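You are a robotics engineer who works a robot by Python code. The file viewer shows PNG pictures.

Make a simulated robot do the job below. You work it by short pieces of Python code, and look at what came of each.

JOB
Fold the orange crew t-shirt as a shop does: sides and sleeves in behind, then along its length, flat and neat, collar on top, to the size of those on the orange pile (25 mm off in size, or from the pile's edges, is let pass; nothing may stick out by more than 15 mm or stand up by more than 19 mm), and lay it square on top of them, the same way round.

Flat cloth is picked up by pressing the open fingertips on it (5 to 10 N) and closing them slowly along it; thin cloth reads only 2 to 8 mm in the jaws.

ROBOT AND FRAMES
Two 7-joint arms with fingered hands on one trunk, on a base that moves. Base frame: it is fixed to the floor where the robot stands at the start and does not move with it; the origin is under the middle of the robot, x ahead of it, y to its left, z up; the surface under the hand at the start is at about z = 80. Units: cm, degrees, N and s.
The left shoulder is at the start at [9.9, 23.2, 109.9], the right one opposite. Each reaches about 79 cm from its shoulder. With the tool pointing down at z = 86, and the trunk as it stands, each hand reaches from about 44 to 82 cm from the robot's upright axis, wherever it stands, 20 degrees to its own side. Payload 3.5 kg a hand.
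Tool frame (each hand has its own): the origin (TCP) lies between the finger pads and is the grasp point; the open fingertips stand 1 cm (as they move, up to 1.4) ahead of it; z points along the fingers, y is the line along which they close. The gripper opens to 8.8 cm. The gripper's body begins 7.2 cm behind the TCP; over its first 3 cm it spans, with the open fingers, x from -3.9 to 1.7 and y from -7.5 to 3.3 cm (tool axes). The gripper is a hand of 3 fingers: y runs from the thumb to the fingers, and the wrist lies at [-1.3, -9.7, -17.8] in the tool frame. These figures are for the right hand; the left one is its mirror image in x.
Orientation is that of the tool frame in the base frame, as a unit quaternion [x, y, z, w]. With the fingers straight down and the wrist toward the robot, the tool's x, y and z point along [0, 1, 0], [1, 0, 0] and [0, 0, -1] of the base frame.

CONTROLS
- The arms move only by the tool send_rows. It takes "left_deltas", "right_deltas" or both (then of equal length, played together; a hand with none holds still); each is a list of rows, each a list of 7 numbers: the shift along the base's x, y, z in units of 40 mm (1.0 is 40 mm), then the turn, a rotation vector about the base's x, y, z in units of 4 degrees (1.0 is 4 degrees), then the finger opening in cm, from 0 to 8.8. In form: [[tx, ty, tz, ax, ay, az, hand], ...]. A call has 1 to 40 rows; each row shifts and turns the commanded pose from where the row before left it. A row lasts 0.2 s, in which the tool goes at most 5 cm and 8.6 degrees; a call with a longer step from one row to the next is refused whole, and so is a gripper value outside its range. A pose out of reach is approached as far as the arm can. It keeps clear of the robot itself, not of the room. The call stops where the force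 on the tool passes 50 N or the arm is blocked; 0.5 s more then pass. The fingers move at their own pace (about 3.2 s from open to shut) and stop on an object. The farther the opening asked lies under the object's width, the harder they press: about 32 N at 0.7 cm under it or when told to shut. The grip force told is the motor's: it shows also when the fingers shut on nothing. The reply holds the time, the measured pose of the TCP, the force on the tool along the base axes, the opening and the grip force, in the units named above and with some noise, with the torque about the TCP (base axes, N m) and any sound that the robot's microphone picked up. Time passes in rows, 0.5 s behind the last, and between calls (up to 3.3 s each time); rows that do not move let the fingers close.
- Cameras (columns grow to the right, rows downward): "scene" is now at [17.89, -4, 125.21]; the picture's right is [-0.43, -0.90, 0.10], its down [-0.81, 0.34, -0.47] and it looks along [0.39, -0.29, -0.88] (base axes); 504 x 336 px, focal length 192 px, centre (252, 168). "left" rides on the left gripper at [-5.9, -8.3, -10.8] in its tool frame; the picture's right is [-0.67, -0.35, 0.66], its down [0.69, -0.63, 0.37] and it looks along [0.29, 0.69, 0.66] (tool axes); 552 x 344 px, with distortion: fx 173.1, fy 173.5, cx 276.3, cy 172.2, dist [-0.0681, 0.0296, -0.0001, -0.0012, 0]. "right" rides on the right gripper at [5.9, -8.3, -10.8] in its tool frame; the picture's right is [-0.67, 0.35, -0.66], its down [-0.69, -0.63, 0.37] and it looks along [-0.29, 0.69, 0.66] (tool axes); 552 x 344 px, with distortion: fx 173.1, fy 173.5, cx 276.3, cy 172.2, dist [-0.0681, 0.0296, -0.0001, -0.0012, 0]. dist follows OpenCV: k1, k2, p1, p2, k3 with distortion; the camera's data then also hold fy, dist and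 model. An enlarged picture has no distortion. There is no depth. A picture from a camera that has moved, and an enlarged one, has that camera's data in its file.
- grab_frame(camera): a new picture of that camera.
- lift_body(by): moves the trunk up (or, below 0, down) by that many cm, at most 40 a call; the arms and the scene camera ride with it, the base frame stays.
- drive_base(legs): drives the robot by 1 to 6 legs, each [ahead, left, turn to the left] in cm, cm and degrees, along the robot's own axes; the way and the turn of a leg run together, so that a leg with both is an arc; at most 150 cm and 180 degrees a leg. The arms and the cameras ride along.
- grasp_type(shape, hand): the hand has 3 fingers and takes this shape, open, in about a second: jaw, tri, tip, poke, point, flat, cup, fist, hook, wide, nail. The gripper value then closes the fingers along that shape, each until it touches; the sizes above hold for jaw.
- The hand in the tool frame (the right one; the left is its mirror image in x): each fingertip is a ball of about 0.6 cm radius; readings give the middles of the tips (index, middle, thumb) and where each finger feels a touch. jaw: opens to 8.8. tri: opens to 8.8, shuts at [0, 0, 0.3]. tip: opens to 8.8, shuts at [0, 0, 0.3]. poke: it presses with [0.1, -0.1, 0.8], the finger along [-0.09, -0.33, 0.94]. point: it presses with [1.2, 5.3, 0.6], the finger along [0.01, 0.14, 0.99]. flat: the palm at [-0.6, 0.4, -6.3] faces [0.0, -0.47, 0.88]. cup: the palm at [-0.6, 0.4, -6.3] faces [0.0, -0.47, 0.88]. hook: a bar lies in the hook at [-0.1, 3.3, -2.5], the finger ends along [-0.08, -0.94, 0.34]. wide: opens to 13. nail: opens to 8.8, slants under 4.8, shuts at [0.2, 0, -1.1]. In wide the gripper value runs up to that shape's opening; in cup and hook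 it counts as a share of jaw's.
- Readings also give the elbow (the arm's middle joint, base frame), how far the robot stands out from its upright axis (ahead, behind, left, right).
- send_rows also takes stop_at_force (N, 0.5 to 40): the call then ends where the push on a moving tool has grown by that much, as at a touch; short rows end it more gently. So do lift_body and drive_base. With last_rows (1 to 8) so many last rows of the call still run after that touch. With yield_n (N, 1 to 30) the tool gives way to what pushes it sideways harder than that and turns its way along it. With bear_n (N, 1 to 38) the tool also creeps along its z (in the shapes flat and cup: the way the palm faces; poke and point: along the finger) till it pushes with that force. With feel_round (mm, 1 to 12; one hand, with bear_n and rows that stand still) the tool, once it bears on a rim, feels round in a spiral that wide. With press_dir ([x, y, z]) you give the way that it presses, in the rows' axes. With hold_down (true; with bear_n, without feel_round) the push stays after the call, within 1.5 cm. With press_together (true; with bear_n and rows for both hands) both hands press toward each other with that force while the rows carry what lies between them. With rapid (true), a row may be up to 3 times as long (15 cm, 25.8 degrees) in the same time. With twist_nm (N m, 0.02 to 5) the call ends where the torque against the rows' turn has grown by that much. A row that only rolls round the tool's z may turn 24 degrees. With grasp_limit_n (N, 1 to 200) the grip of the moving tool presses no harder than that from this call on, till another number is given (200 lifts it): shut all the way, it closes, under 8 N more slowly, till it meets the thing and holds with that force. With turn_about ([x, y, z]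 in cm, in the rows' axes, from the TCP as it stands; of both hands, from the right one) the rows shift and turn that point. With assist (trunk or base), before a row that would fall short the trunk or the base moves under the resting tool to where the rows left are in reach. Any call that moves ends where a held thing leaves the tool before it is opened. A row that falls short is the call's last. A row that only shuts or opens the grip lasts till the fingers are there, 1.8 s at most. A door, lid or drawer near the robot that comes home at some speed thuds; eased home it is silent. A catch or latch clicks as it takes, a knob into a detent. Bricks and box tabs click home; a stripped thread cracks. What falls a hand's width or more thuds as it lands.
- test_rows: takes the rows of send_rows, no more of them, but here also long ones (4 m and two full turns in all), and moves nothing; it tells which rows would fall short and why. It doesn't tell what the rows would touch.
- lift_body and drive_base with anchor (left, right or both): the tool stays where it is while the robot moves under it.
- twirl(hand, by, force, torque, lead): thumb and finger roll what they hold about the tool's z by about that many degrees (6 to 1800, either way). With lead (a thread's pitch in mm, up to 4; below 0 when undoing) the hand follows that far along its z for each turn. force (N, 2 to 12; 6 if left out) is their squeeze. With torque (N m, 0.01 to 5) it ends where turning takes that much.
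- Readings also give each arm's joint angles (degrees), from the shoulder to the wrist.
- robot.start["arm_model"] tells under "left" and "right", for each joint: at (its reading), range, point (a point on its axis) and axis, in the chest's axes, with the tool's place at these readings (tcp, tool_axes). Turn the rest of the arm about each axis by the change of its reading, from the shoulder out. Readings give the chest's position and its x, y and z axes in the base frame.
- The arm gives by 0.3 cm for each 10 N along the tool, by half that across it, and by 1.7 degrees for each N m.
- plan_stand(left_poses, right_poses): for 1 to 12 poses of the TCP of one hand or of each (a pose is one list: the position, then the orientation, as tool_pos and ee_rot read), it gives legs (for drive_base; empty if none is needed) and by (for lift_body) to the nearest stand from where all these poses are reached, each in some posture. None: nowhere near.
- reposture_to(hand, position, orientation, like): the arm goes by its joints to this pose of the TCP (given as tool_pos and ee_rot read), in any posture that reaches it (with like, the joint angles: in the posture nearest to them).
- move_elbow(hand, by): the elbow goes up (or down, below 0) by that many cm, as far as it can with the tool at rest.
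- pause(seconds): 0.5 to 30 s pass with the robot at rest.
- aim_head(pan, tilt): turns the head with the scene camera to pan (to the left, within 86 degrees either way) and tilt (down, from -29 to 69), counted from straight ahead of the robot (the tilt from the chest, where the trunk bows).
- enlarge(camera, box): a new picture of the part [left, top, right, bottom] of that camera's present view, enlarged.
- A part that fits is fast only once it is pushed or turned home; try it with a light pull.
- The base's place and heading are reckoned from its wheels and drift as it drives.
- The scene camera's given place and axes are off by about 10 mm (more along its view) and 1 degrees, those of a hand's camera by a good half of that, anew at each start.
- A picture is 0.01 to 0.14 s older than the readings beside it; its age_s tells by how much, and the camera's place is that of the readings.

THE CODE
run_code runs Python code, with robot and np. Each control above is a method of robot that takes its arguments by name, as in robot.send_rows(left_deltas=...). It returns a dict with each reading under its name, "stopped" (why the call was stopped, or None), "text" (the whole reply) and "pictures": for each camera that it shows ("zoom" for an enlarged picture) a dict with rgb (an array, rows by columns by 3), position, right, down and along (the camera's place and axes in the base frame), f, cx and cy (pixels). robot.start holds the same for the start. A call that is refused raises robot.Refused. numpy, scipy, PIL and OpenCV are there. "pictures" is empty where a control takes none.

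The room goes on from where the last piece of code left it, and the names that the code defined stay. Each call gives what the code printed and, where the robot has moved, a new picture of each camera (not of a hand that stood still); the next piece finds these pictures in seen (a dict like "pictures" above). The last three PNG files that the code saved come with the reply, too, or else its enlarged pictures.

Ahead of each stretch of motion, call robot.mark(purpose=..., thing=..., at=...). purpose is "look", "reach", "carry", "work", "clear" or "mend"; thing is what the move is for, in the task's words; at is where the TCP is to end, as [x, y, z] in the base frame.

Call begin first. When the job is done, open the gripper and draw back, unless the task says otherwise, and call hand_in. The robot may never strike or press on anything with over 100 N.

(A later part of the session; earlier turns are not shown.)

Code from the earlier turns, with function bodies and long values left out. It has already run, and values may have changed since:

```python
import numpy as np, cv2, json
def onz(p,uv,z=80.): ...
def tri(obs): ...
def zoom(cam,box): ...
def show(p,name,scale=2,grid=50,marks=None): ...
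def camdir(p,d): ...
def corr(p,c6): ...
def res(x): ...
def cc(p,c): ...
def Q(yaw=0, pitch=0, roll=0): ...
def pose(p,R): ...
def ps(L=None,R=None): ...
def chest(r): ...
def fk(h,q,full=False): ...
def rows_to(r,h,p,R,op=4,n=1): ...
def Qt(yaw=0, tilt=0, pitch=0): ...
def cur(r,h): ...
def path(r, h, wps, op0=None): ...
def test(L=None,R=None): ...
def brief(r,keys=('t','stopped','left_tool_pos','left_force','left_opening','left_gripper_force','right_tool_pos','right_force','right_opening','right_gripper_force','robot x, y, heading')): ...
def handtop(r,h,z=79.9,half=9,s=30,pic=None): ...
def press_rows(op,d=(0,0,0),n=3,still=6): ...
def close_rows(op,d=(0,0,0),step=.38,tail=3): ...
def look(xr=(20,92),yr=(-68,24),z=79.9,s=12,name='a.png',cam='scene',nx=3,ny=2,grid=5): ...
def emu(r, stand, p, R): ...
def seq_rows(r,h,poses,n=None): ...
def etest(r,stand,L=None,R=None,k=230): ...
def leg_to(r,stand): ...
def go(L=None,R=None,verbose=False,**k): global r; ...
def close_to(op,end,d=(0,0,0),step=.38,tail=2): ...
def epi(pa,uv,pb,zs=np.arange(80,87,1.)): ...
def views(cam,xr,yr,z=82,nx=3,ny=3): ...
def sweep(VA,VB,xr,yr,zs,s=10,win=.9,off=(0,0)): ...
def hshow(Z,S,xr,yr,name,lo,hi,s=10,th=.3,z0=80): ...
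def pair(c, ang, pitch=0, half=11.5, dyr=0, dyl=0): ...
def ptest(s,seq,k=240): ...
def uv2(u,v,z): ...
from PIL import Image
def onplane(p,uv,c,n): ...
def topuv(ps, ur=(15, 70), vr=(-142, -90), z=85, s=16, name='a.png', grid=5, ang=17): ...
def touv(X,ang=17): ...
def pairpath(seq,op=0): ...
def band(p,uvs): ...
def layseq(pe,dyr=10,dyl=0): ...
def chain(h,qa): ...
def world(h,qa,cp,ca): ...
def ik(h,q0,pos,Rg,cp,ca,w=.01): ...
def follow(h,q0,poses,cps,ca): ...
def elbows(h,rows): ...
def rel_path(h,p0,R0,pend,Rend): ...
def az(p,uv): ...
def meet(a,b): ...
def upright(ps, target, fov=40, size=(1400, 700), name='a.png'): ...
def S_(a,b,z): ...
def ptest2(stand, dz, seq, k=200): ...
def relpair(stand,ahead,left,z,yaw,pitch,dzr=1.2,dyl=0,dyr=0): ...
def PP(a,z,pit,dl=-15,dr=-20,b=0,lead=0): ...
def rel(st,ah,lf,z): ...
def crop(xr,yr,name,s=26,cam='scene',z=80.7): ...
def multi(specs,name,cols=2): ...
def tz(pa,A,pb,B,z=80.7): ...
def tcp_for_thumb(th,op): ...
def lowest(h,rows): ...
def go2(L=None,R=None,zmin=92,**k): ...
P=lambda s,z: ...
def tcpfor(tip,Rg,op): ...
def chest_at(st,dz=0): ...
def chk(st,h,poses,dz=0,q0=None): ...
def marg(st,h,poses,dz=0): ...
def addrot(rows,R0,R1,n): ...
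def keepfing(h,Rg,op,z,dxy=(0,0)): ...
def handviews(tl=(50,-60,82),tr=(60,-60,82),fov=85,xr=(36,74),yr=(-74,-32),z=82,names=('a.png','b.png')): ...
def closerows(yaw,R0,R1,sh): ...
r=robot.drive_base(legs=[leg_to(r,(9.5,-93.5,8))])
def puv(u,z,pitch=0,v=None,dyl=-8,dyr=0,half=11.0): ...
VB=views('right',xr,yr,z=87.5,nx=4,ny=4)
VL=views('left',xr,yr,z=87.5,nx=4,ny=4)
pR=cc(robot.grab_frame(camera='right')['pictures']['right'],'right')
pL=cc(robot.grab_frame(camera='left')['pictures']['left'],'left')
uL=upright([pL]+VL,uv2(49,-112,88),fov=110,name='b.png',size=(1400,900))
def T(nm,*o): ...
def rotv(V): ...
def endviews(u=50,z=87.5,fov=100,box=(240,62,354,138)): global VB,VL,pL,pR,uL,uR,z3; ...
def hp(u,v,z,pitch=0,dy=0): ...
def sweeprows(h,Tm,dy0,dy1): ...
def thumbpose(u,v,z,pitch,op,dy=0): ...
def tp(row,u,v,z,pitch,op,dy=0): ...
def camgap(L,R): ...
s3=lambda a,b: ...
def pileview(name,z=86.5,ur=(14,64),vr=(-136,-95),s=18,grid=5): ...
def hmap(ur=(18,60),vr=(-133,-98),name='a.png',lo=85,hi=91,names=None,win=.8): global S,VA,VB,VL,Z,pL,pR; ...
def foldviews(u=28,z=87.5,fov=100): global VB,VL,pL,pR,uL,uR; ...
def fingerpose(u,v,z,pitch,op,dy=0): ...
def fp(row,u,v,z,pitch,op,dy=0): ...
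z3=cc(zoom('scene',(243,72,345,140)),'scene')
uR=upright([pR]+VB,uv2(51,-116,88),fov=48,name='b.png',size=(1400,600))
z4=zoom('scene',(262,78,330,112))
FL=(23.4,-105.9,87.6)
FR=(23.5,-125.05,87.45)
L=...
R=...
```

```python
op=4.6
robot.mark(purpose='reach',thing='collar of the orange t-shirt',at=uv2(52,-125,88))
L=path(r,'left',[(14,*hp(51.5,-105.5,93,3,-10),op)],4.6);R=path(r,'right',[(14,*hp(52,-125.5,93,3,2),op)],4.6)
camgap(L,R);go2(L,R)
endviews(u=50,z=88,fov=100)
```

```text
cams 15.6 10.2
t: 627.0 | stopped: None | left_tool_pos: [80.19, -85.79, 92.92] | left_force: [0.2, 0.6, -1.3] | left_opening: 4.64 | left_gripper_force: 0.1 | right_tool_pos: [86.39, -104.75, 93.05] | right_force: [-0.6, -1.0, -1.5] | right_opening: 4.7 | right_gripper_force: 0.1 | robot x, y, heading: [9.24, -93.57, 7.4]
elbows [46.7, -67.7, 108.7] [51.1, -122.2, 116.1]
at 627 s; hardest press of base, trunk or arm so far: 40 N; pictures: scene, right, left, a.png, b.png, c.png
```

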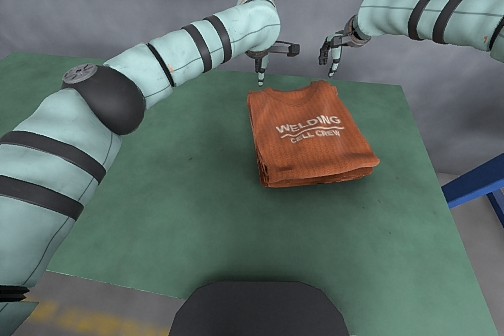

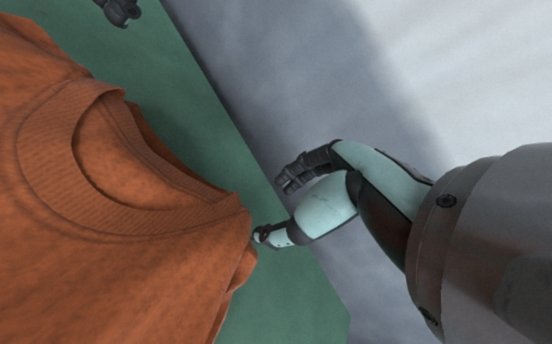

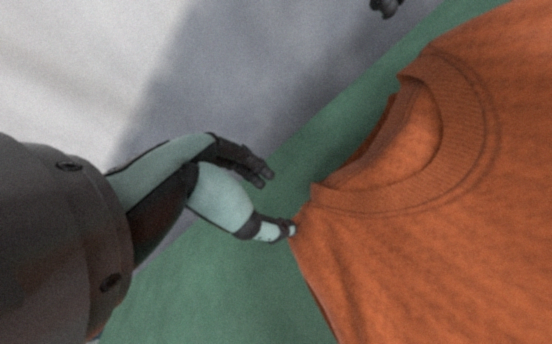

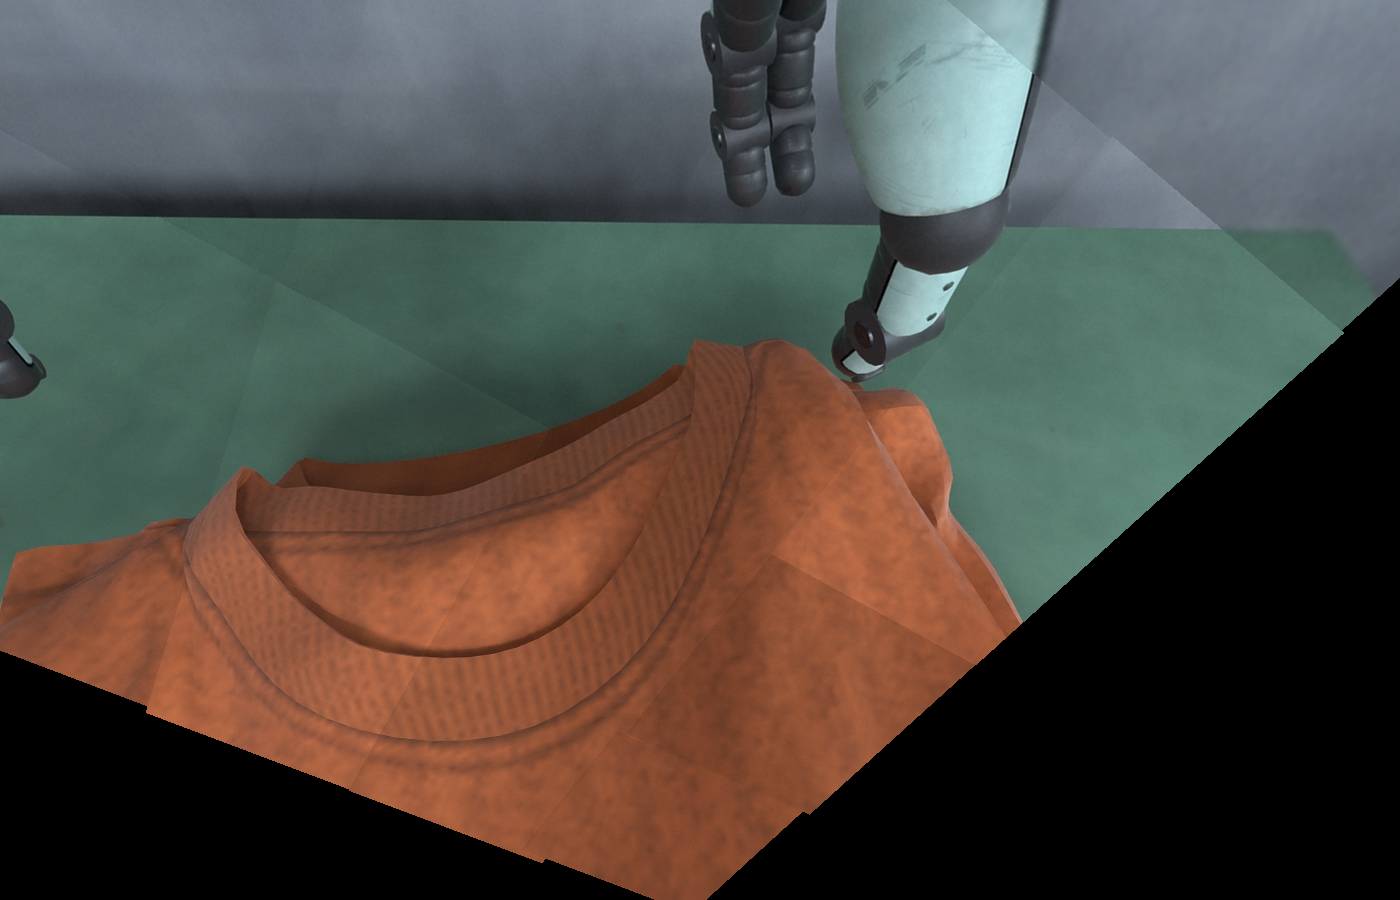

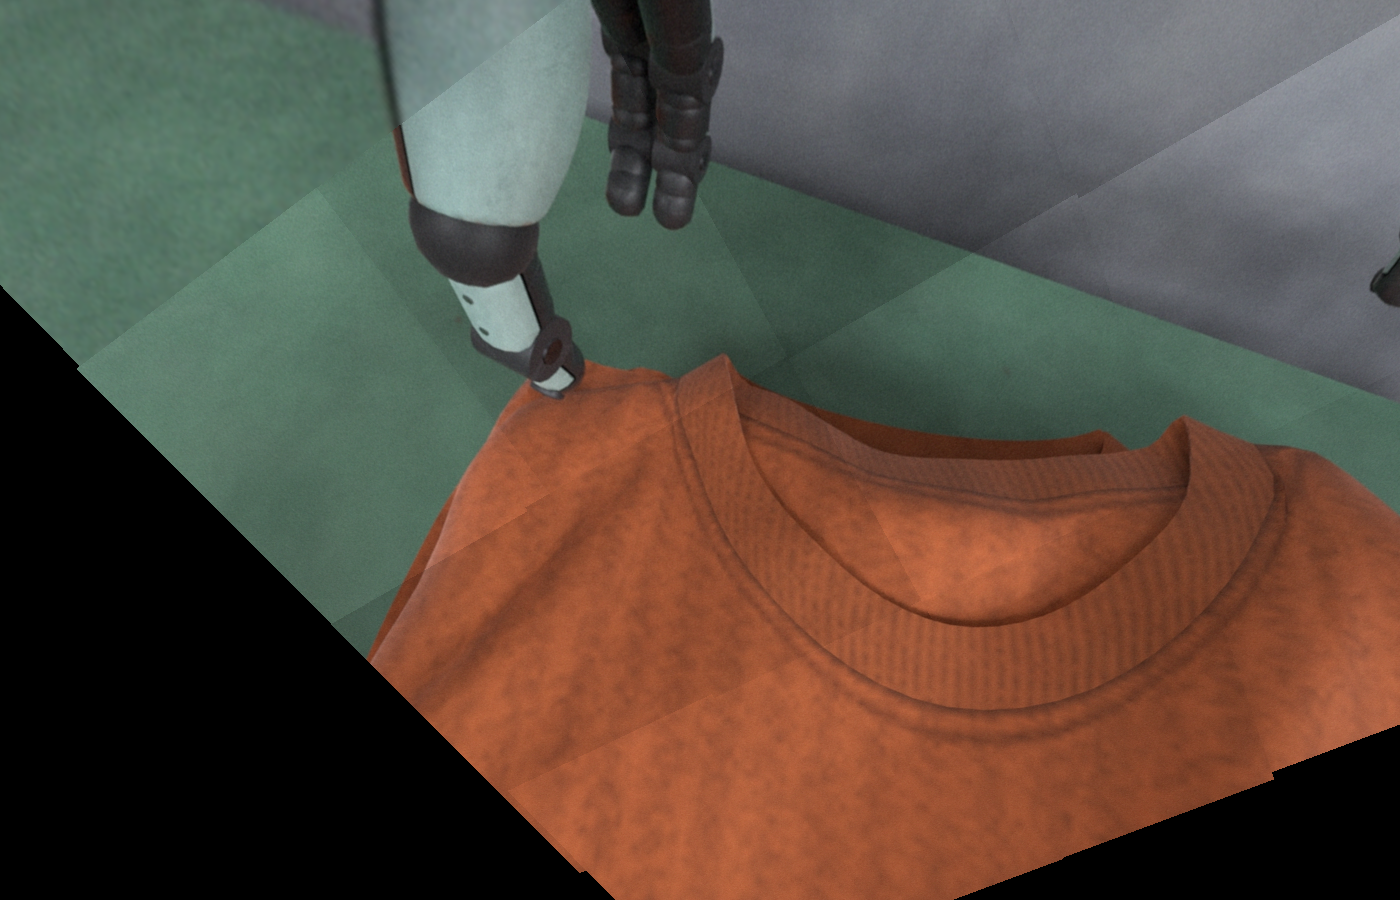

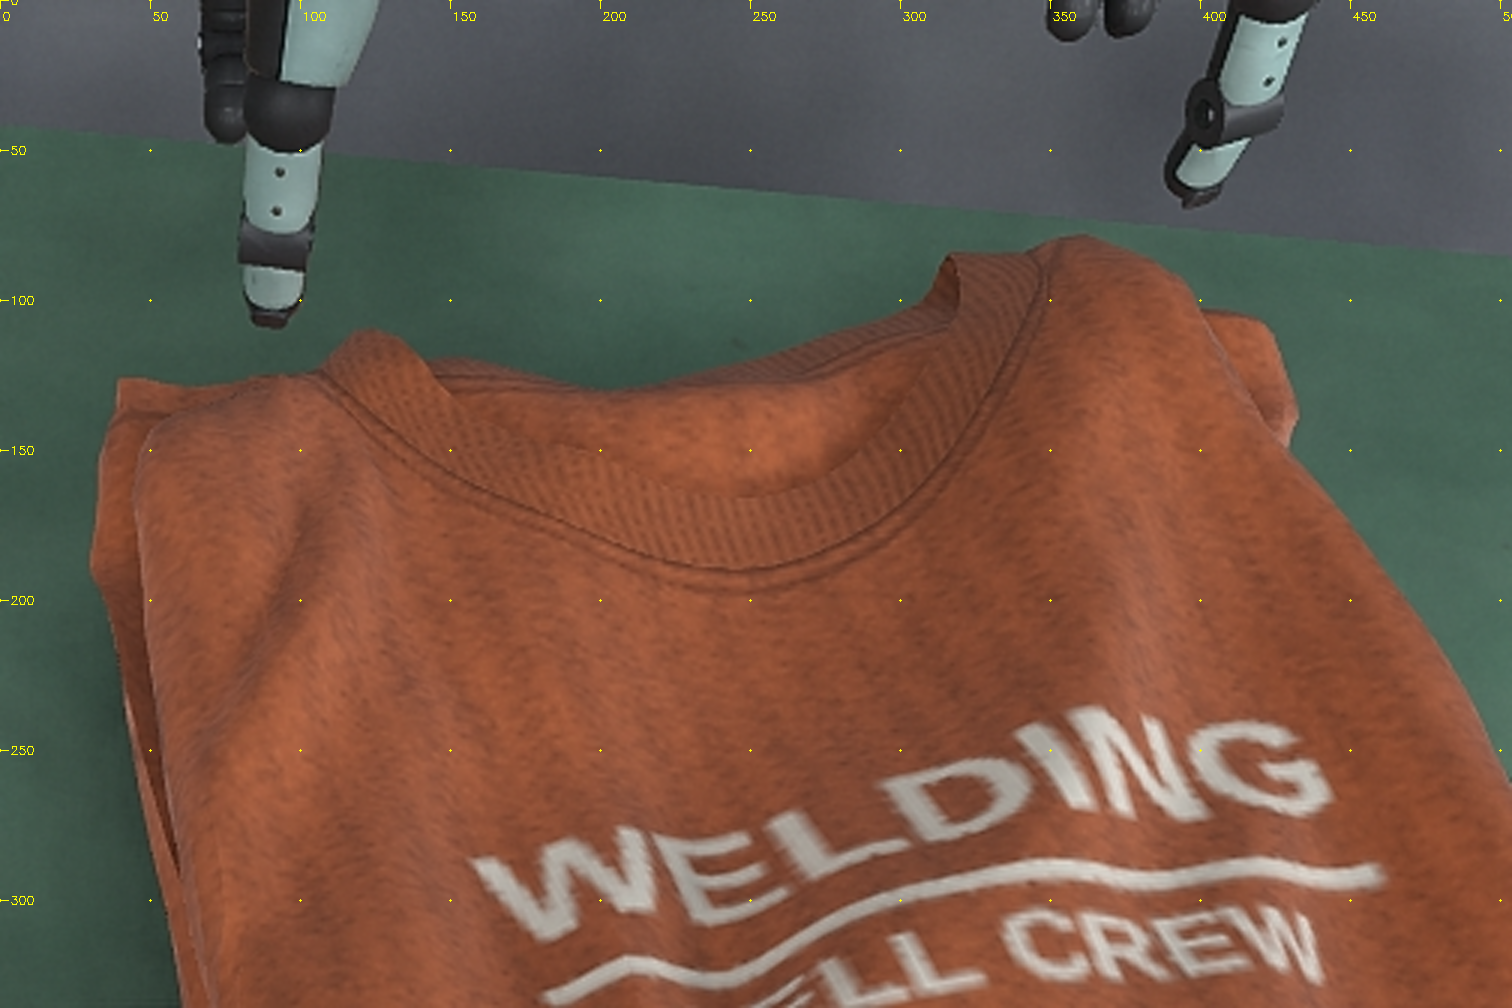

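```python
s3=lambda a,b:(z3,(a/3,b/3))
T('pile R tip',(uR,(678,365)),(uL,(1103,431)))
for z in(83.6,84.2,84.8): print(z,'pile L tip',touv(onz(uR,(305,459),z)).round(1),'R',touv(onz(uR,(678,365),z)).round(1))
T('L tip',(uR,(243,467)),(uL,(724,354)),s3(368,329))
T('L seam',(uR,(188,522)),(uL,(680,380)),s3(316,374))
T('R tip',(uR,(696,340)),(uL,(1184,416)),s3(950,253))
T('R seam',(uR,(747,347)),(uL,(1250,445)),s3(1030,254))
T('R shoulder top',(uR,(778,339)),(uL,(1300,450)),s3(1085,235))
T('hem L corner',(uR,(17,552)),(uL,(585,359)),s3(118,379))
T('hem R corner',(uR,(918,403)),s3(1262,322))
T('R inner corner',(uR,(689,418)),(uL,(1186,488)))
T('L inner corner',(uR,(243,531)),(uL,(742,418)))
ur=(42,58);vr=(-132,-99)
Z,S=sweep(rotv([pL]+VL),rotv([pR]+VB),ur,vr,np.arange(83,91,.15),s=20,win=.5)
hshow(Z,S,ur,vr,'a.png',84,91,z0=85.3,s=20)
topuv([pL]+VL,ur=ur,vr=vr,z=88,s=40,name='b.png',grid=2);topuv([pR]+VB,ur=ur,vr=vr,z=88.5,s=40,name='c.png',grid=2)
```

```text
pile R tip [  56.5 -123.1   83.3] [0.08, 0.08]
83.6 pile L tip [  56.4 -108.1   83.6] R [  56.2 -123.    83.6]
84.2 pile L tip [  56.  -108.4   84.2] R [  55.8 -122.9   84.2]
84.8 pile L tip [  55.6 -108.8   84.8] R [  55.4 -122.8   84.8]
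L tip [  54.  -108.3   87.4] [0.08, 0.33, 0.26]
L seam [  52.7 -106.9   87.4] [0.02, 0.19, 0.19]
R tip [  54.8 -123.4   86.9] [0.09, 0.13, 0.16]
R seam [  53.8 -124.9   87.4] [0.13, 0.18, 0.22]
R shoulder top [  53.4 -125.9   87.9] [0.18, 0.24, 0.34]
hem L corner [  53.2 -102.7   87.3] [0.38, 0.66, 0.35]
hem R corner [  49.4 -129.1   88.1] [0.05, 0.05]
R inner corner [  51.4 -122.    87.9] [0.12, 0.12]
L inner corner [  51.3 -109.1   88.2] [0.07, 0.07]
at 627 s; hardest press of base, trunk or arm so far: 40 N; pictures: a.png, b.png, c.png
```

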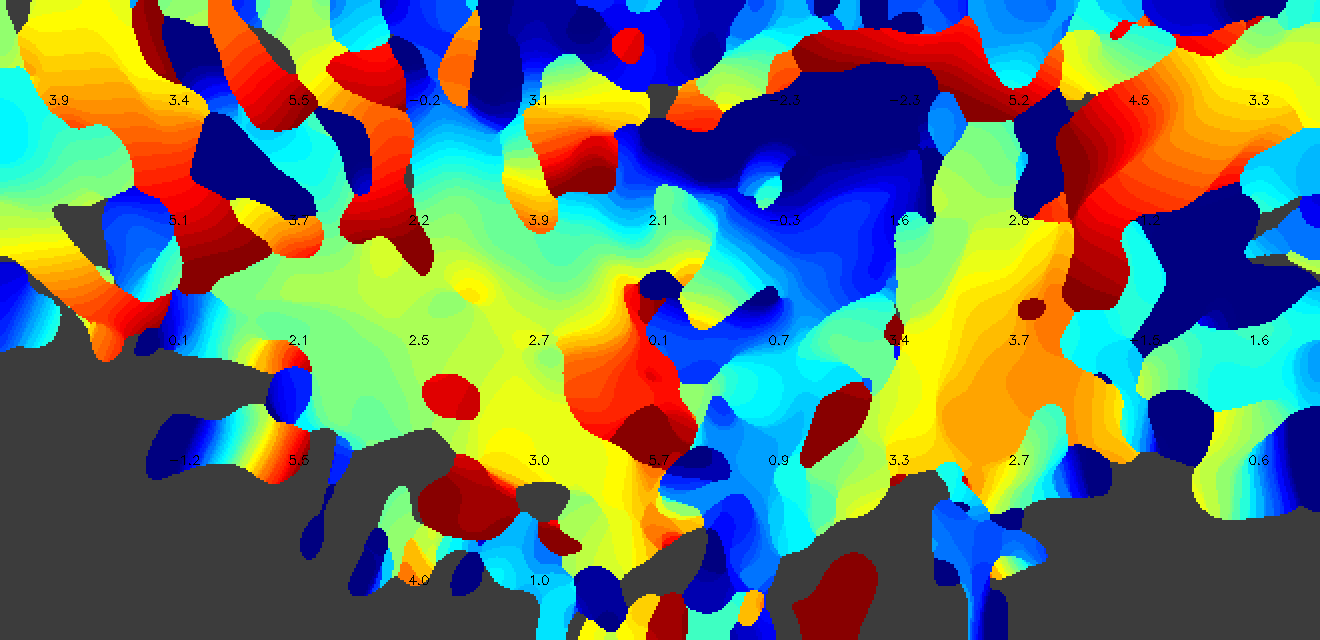

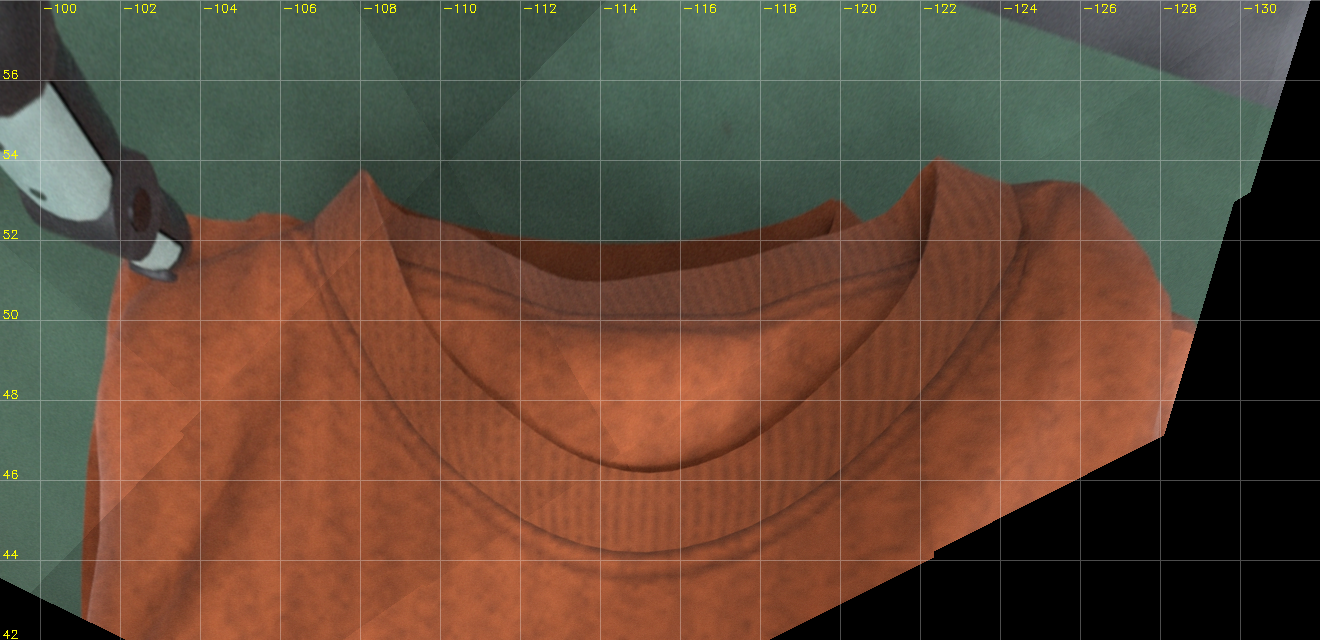

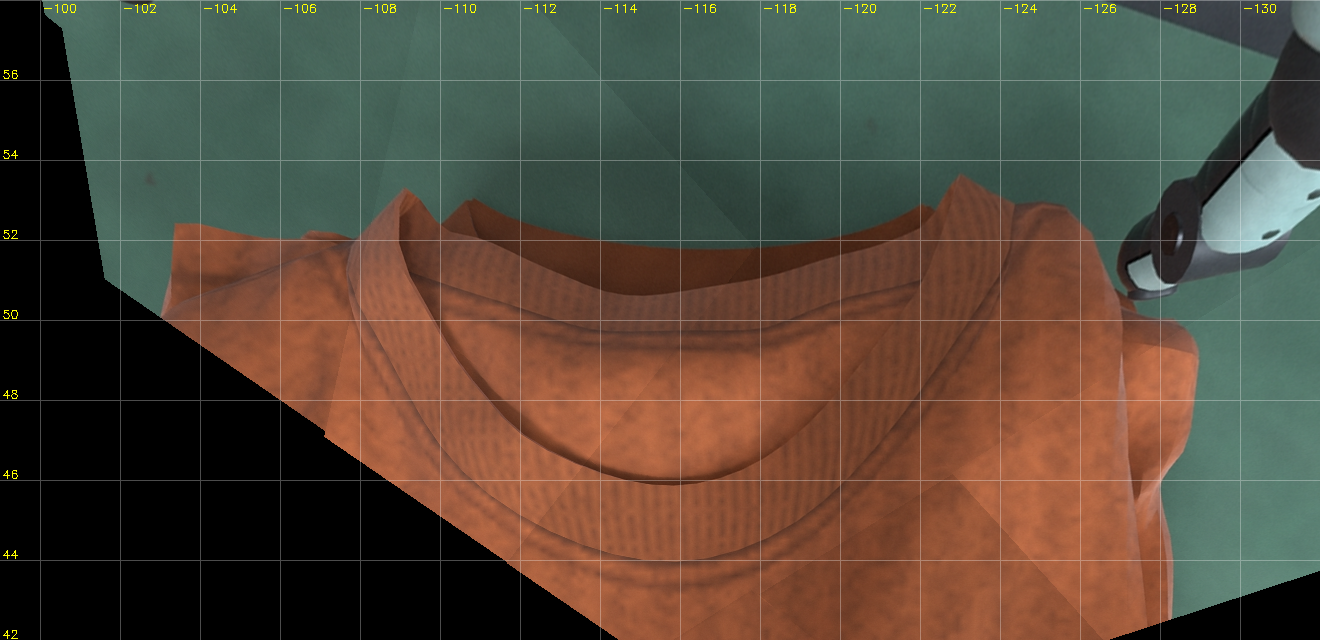

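```python
z5=cc(zoom('right',(205,215,285,325)),'right');Image.fromarray(z5['rgb']).resize((1242,774),Image.BICUBIC).save('a.png')
u5=upright([pR]+VB+[z5],uv2(47,-127.5,87.5),fov=42,name='b.png',size=(1200,900))
z6=cc(zoom('scene',(318,76,354,100)),'scene');show(z6,'c.png',3,grid=50)
```

```text
at 627 s; hardest press of base, trunk or arm so far: 40 N; pictures: a.png, b.png, c.png
```

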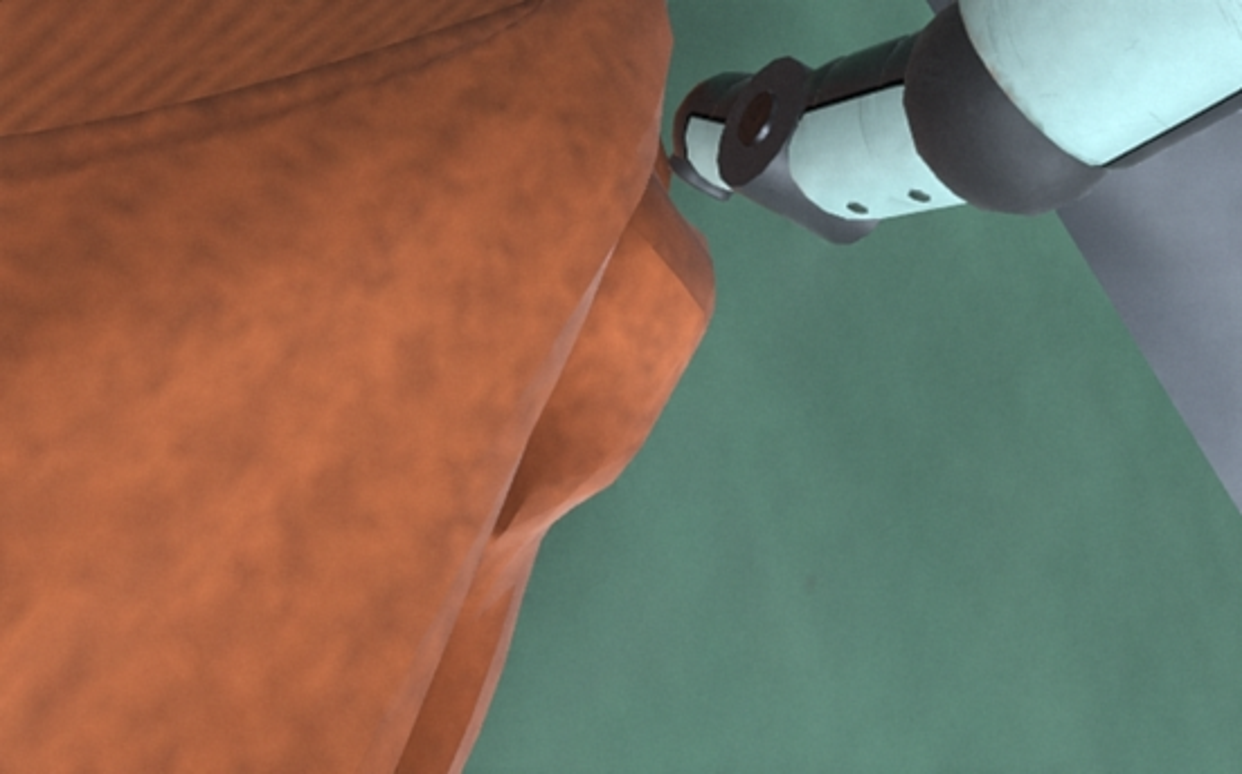

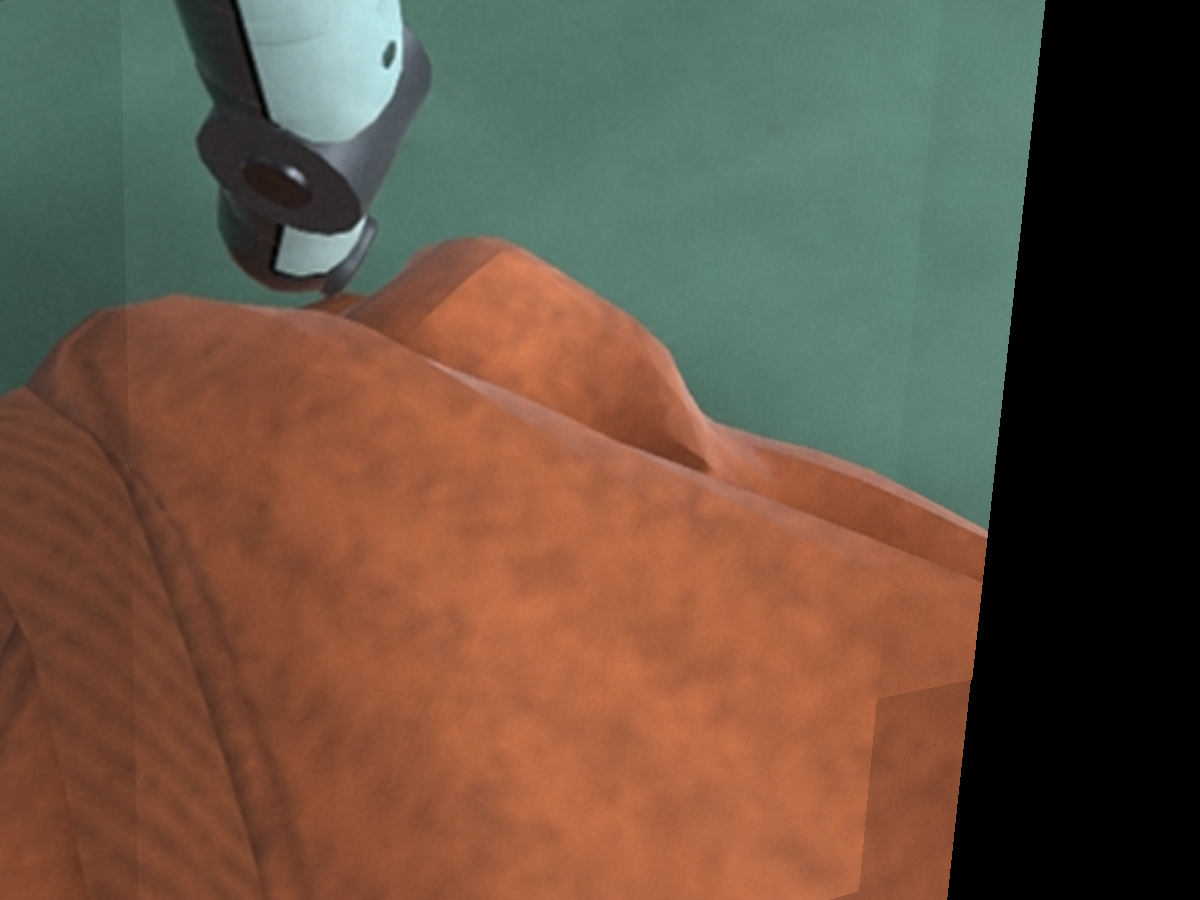

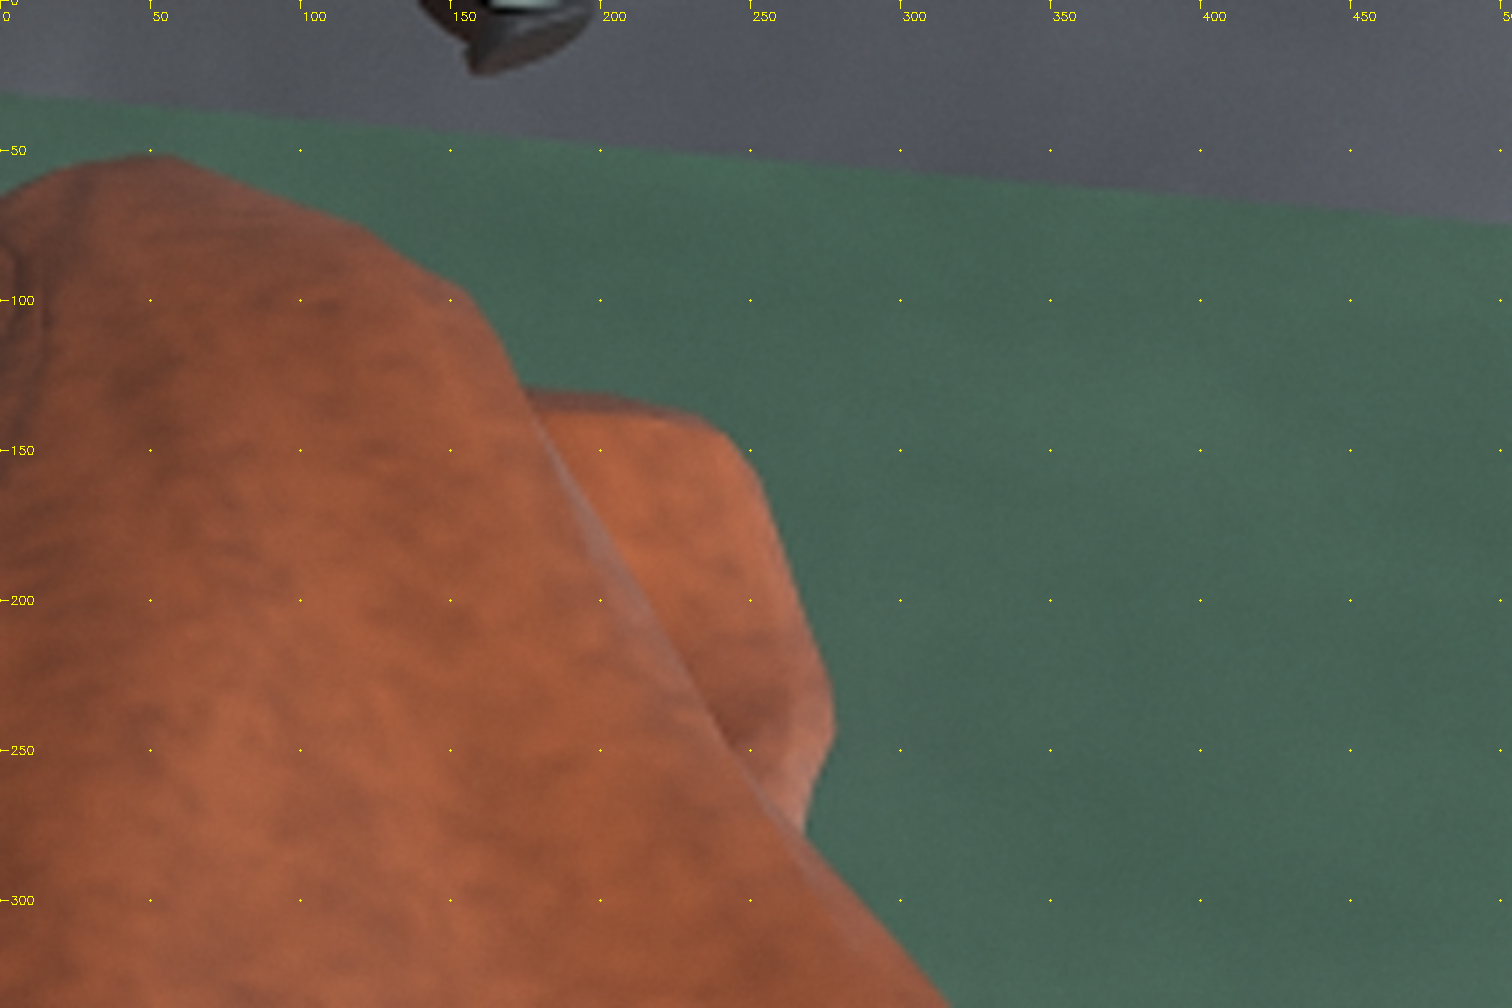

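```python
robot.mark(purpose='work',thing='hem corner of the orange t-shirt',at=uv2(55.8,-128.6,87.5))
R=path(r,'right',[tp(5,49.8,-128.7,89.3,10,4.6,2),tp(10,50.6,-128.6,86.8,10,4.6,2)],4.6)
if go2(R=R):
    U=np.array(uv2(1,0,0))
    rows=[[0,0,0,0,0,0,4.6]]*3+[[*(U*.36/4),0,0,0,4.6]]*7
    go(R=[[float(a) for a in w] for w in rows],bear_n=4)
    p,Rg=cur(r,'right');print([touv(p+Rg.apply(t)).round(1) for t in r['right_fingertips']])
endviews(u=50,z=88,fov=100)
```

```text
t: 629.3 | stopped: None | left_tool_pos: [80.18, -85.82, 92.92] | left_force: [1.3, 0.9, -1.5] | left_opening: 4.64 | left_gripper_force: 0.0 | right_tool_pos: [88.74, -107.31, 87.53] | right_force: [0.0, -0.9, 0.6] | right_opening: 4.72 | right_gripper_force: 0.0 | robot x, y, heading: [9.24, -93.57, 7.4]
elbows [46.6, -67.9, 108.9] [51.4, -123.2, 112.5]
t: 631.8 | stopped: None | left_tool_pos: [80.18, -85.8, 92.95] | left_force: [1.2, 1.1, -0.6] | left_opening: 4.64 | left_gripper_force: 0.1 | right_tool_pos: [91.25, -106.56, 87.01] | right_force: [-0.7, -2.7, -0.7] | right_opening: 4.54 | right_gripper_force: 0.0 | robot x, y, heading: [9.24, -93.57, 7.4]
[array([  59. , -128. ,   87.1]), array([  59.1, -129.3,   87.1]), array([  53.3, -128.7,   86.2])]
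at 632 s; hardest press of base, trunk or arm so far: 40 N; pictures: scene, right, a.png, b.png, c.png
```

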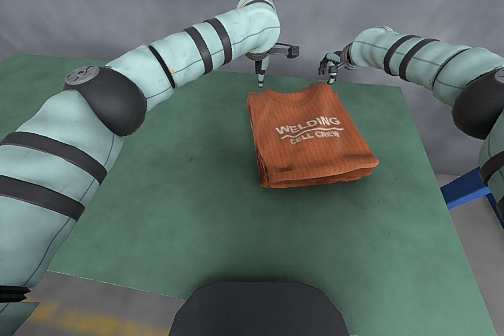

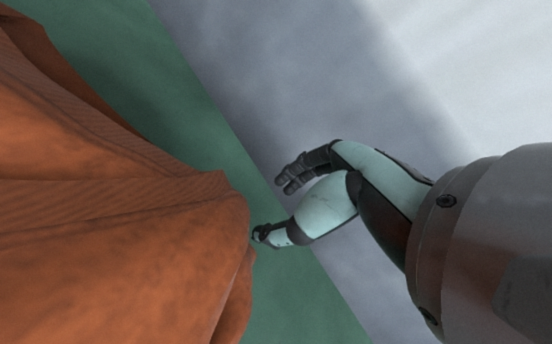

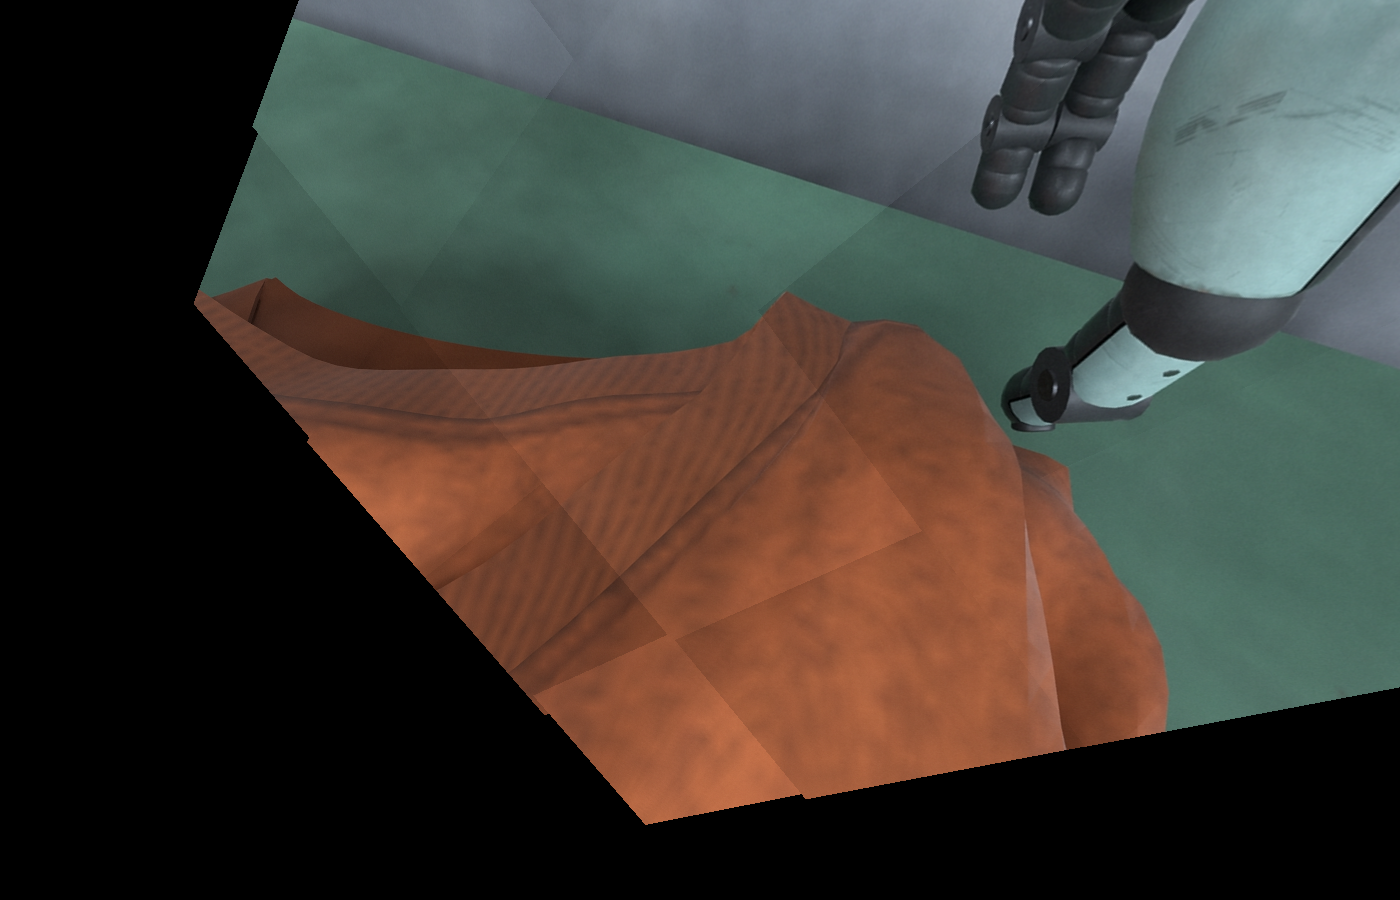

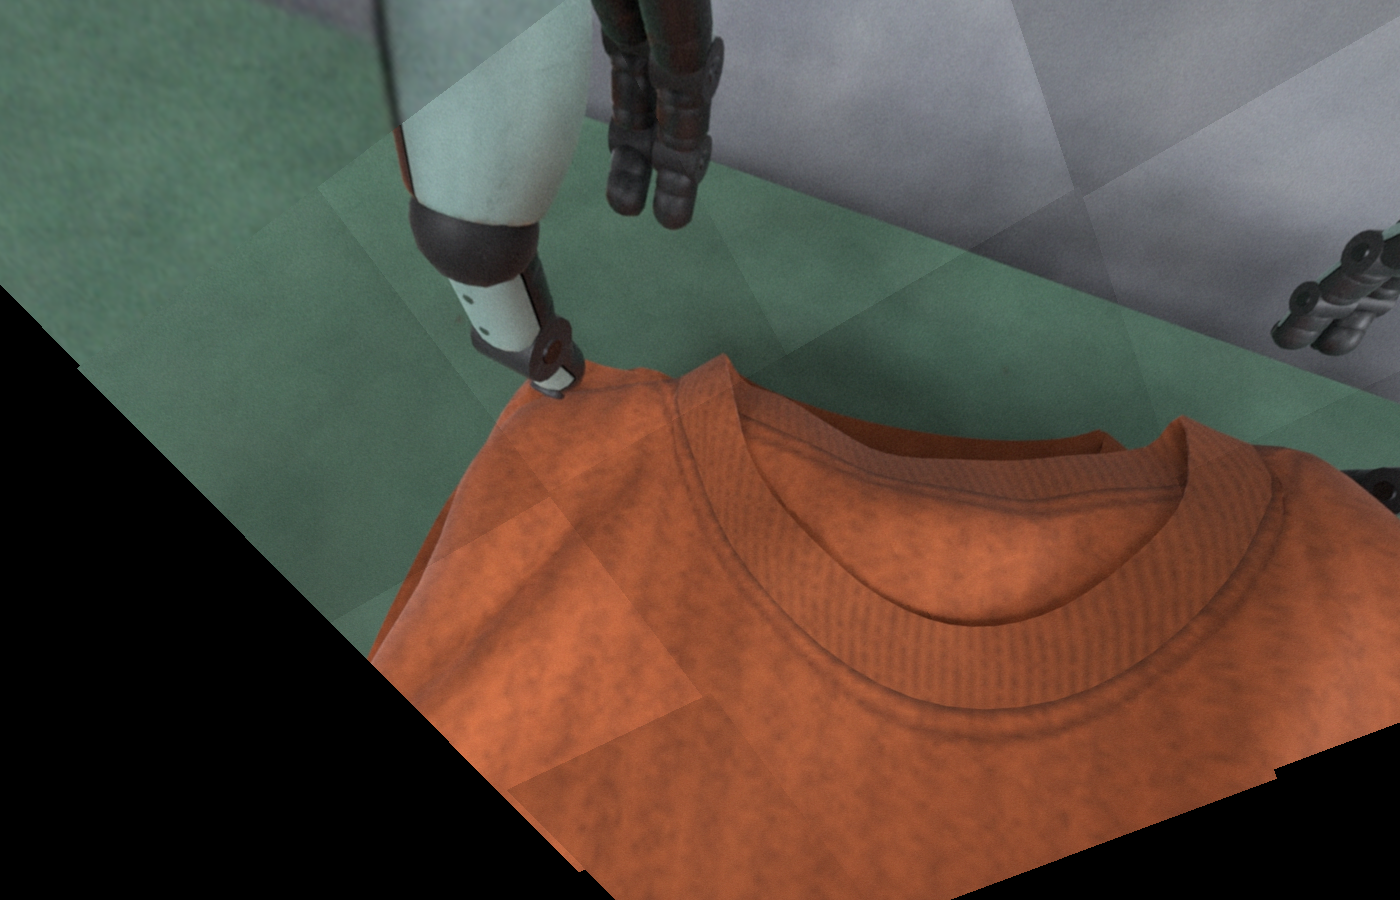

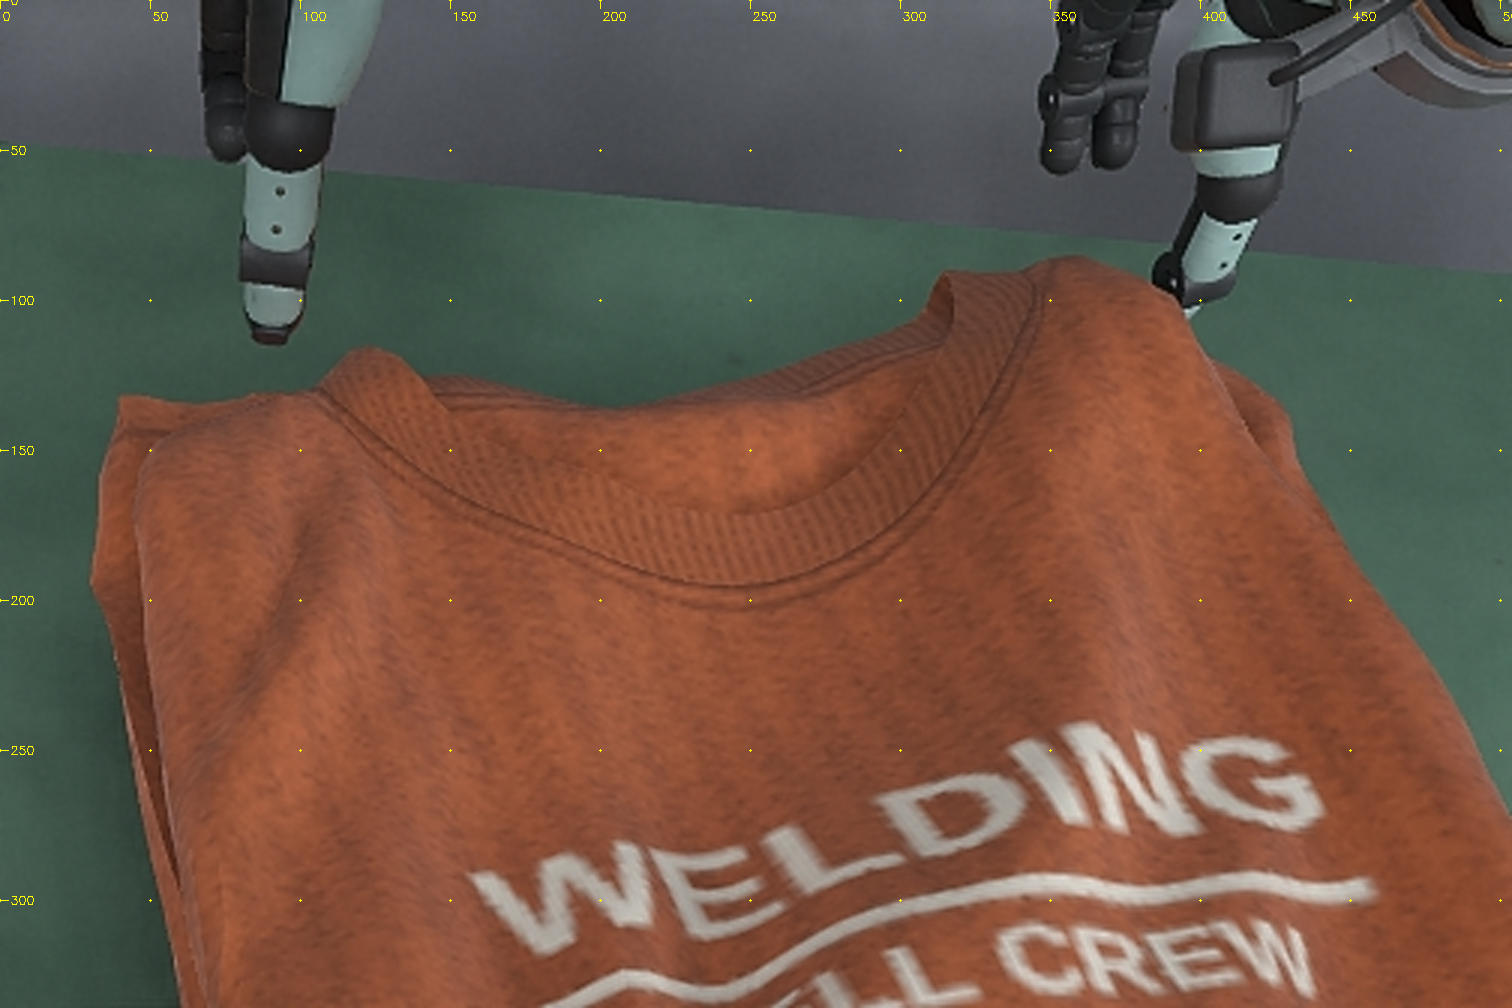

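```python
robot.mark(purpose='reach',thing='collar of the orange t-shirt',at=uv2(52.3,-125.2,87.6))
TL=(50.3,-106.9,87.2);TR=(51.4,-125.2,87.4)
L=path(r,'left',[tp(6,TL[0],TL[1],90,20,3.2,-30),tp(12,*TL,20,2.7,-35)],4.6)
R=path(r,'right',[tp(3,53,-128.2,89.6,10,4.4,2),tp(7,TR[0],TR[1],90.6,5,3.8,4),tp(12,*TR,-2,3.8,4)],4.6)
camgap(L,R);go2(L,R)
for h in('left','right'):
    p,Rg=cur(r,h);print(h,[touv(p+Rg.apply(t)).round(1) for t in r[h+'_fingertips']])
endviews(u=52,z=88,fov=80)
```

```text
cams 15.7 14.1
t: 635.3 | stopped: None | left_tool_pos: [80.91, -88.03, 88.13] | left_force: [0.1, -1.6, 1.9] | left_opening: 2.67 | left_gripper_force: 0.1 | right_tool_pos: [87.97, -103.76, 87.64] | right_force: [0.5, -0.1, 0.5] | right_opening: 3.84 | right_gripper_force: 0.1 | robot x, y, heading: [9.24, -93.57, 7.4]
elbows [45.4, -62.7, 104.4] [52.5, -117.1, 110.1]
left [array([  53. , -109.3,   88.4]), array([  53.8, -108.2,   88.5]), array([  50.2, -106.7,   87.3])]
right [array([  56.2, -124.3,   87.2]), array([  56.3, -125.8,   87.3]), array([  51.2, -125.1,   87.5])]
at 635 s; hardest press of base, trunk or arm so far: 40 N; pictures: scene, right, left, a.png, b.png, c.png
```

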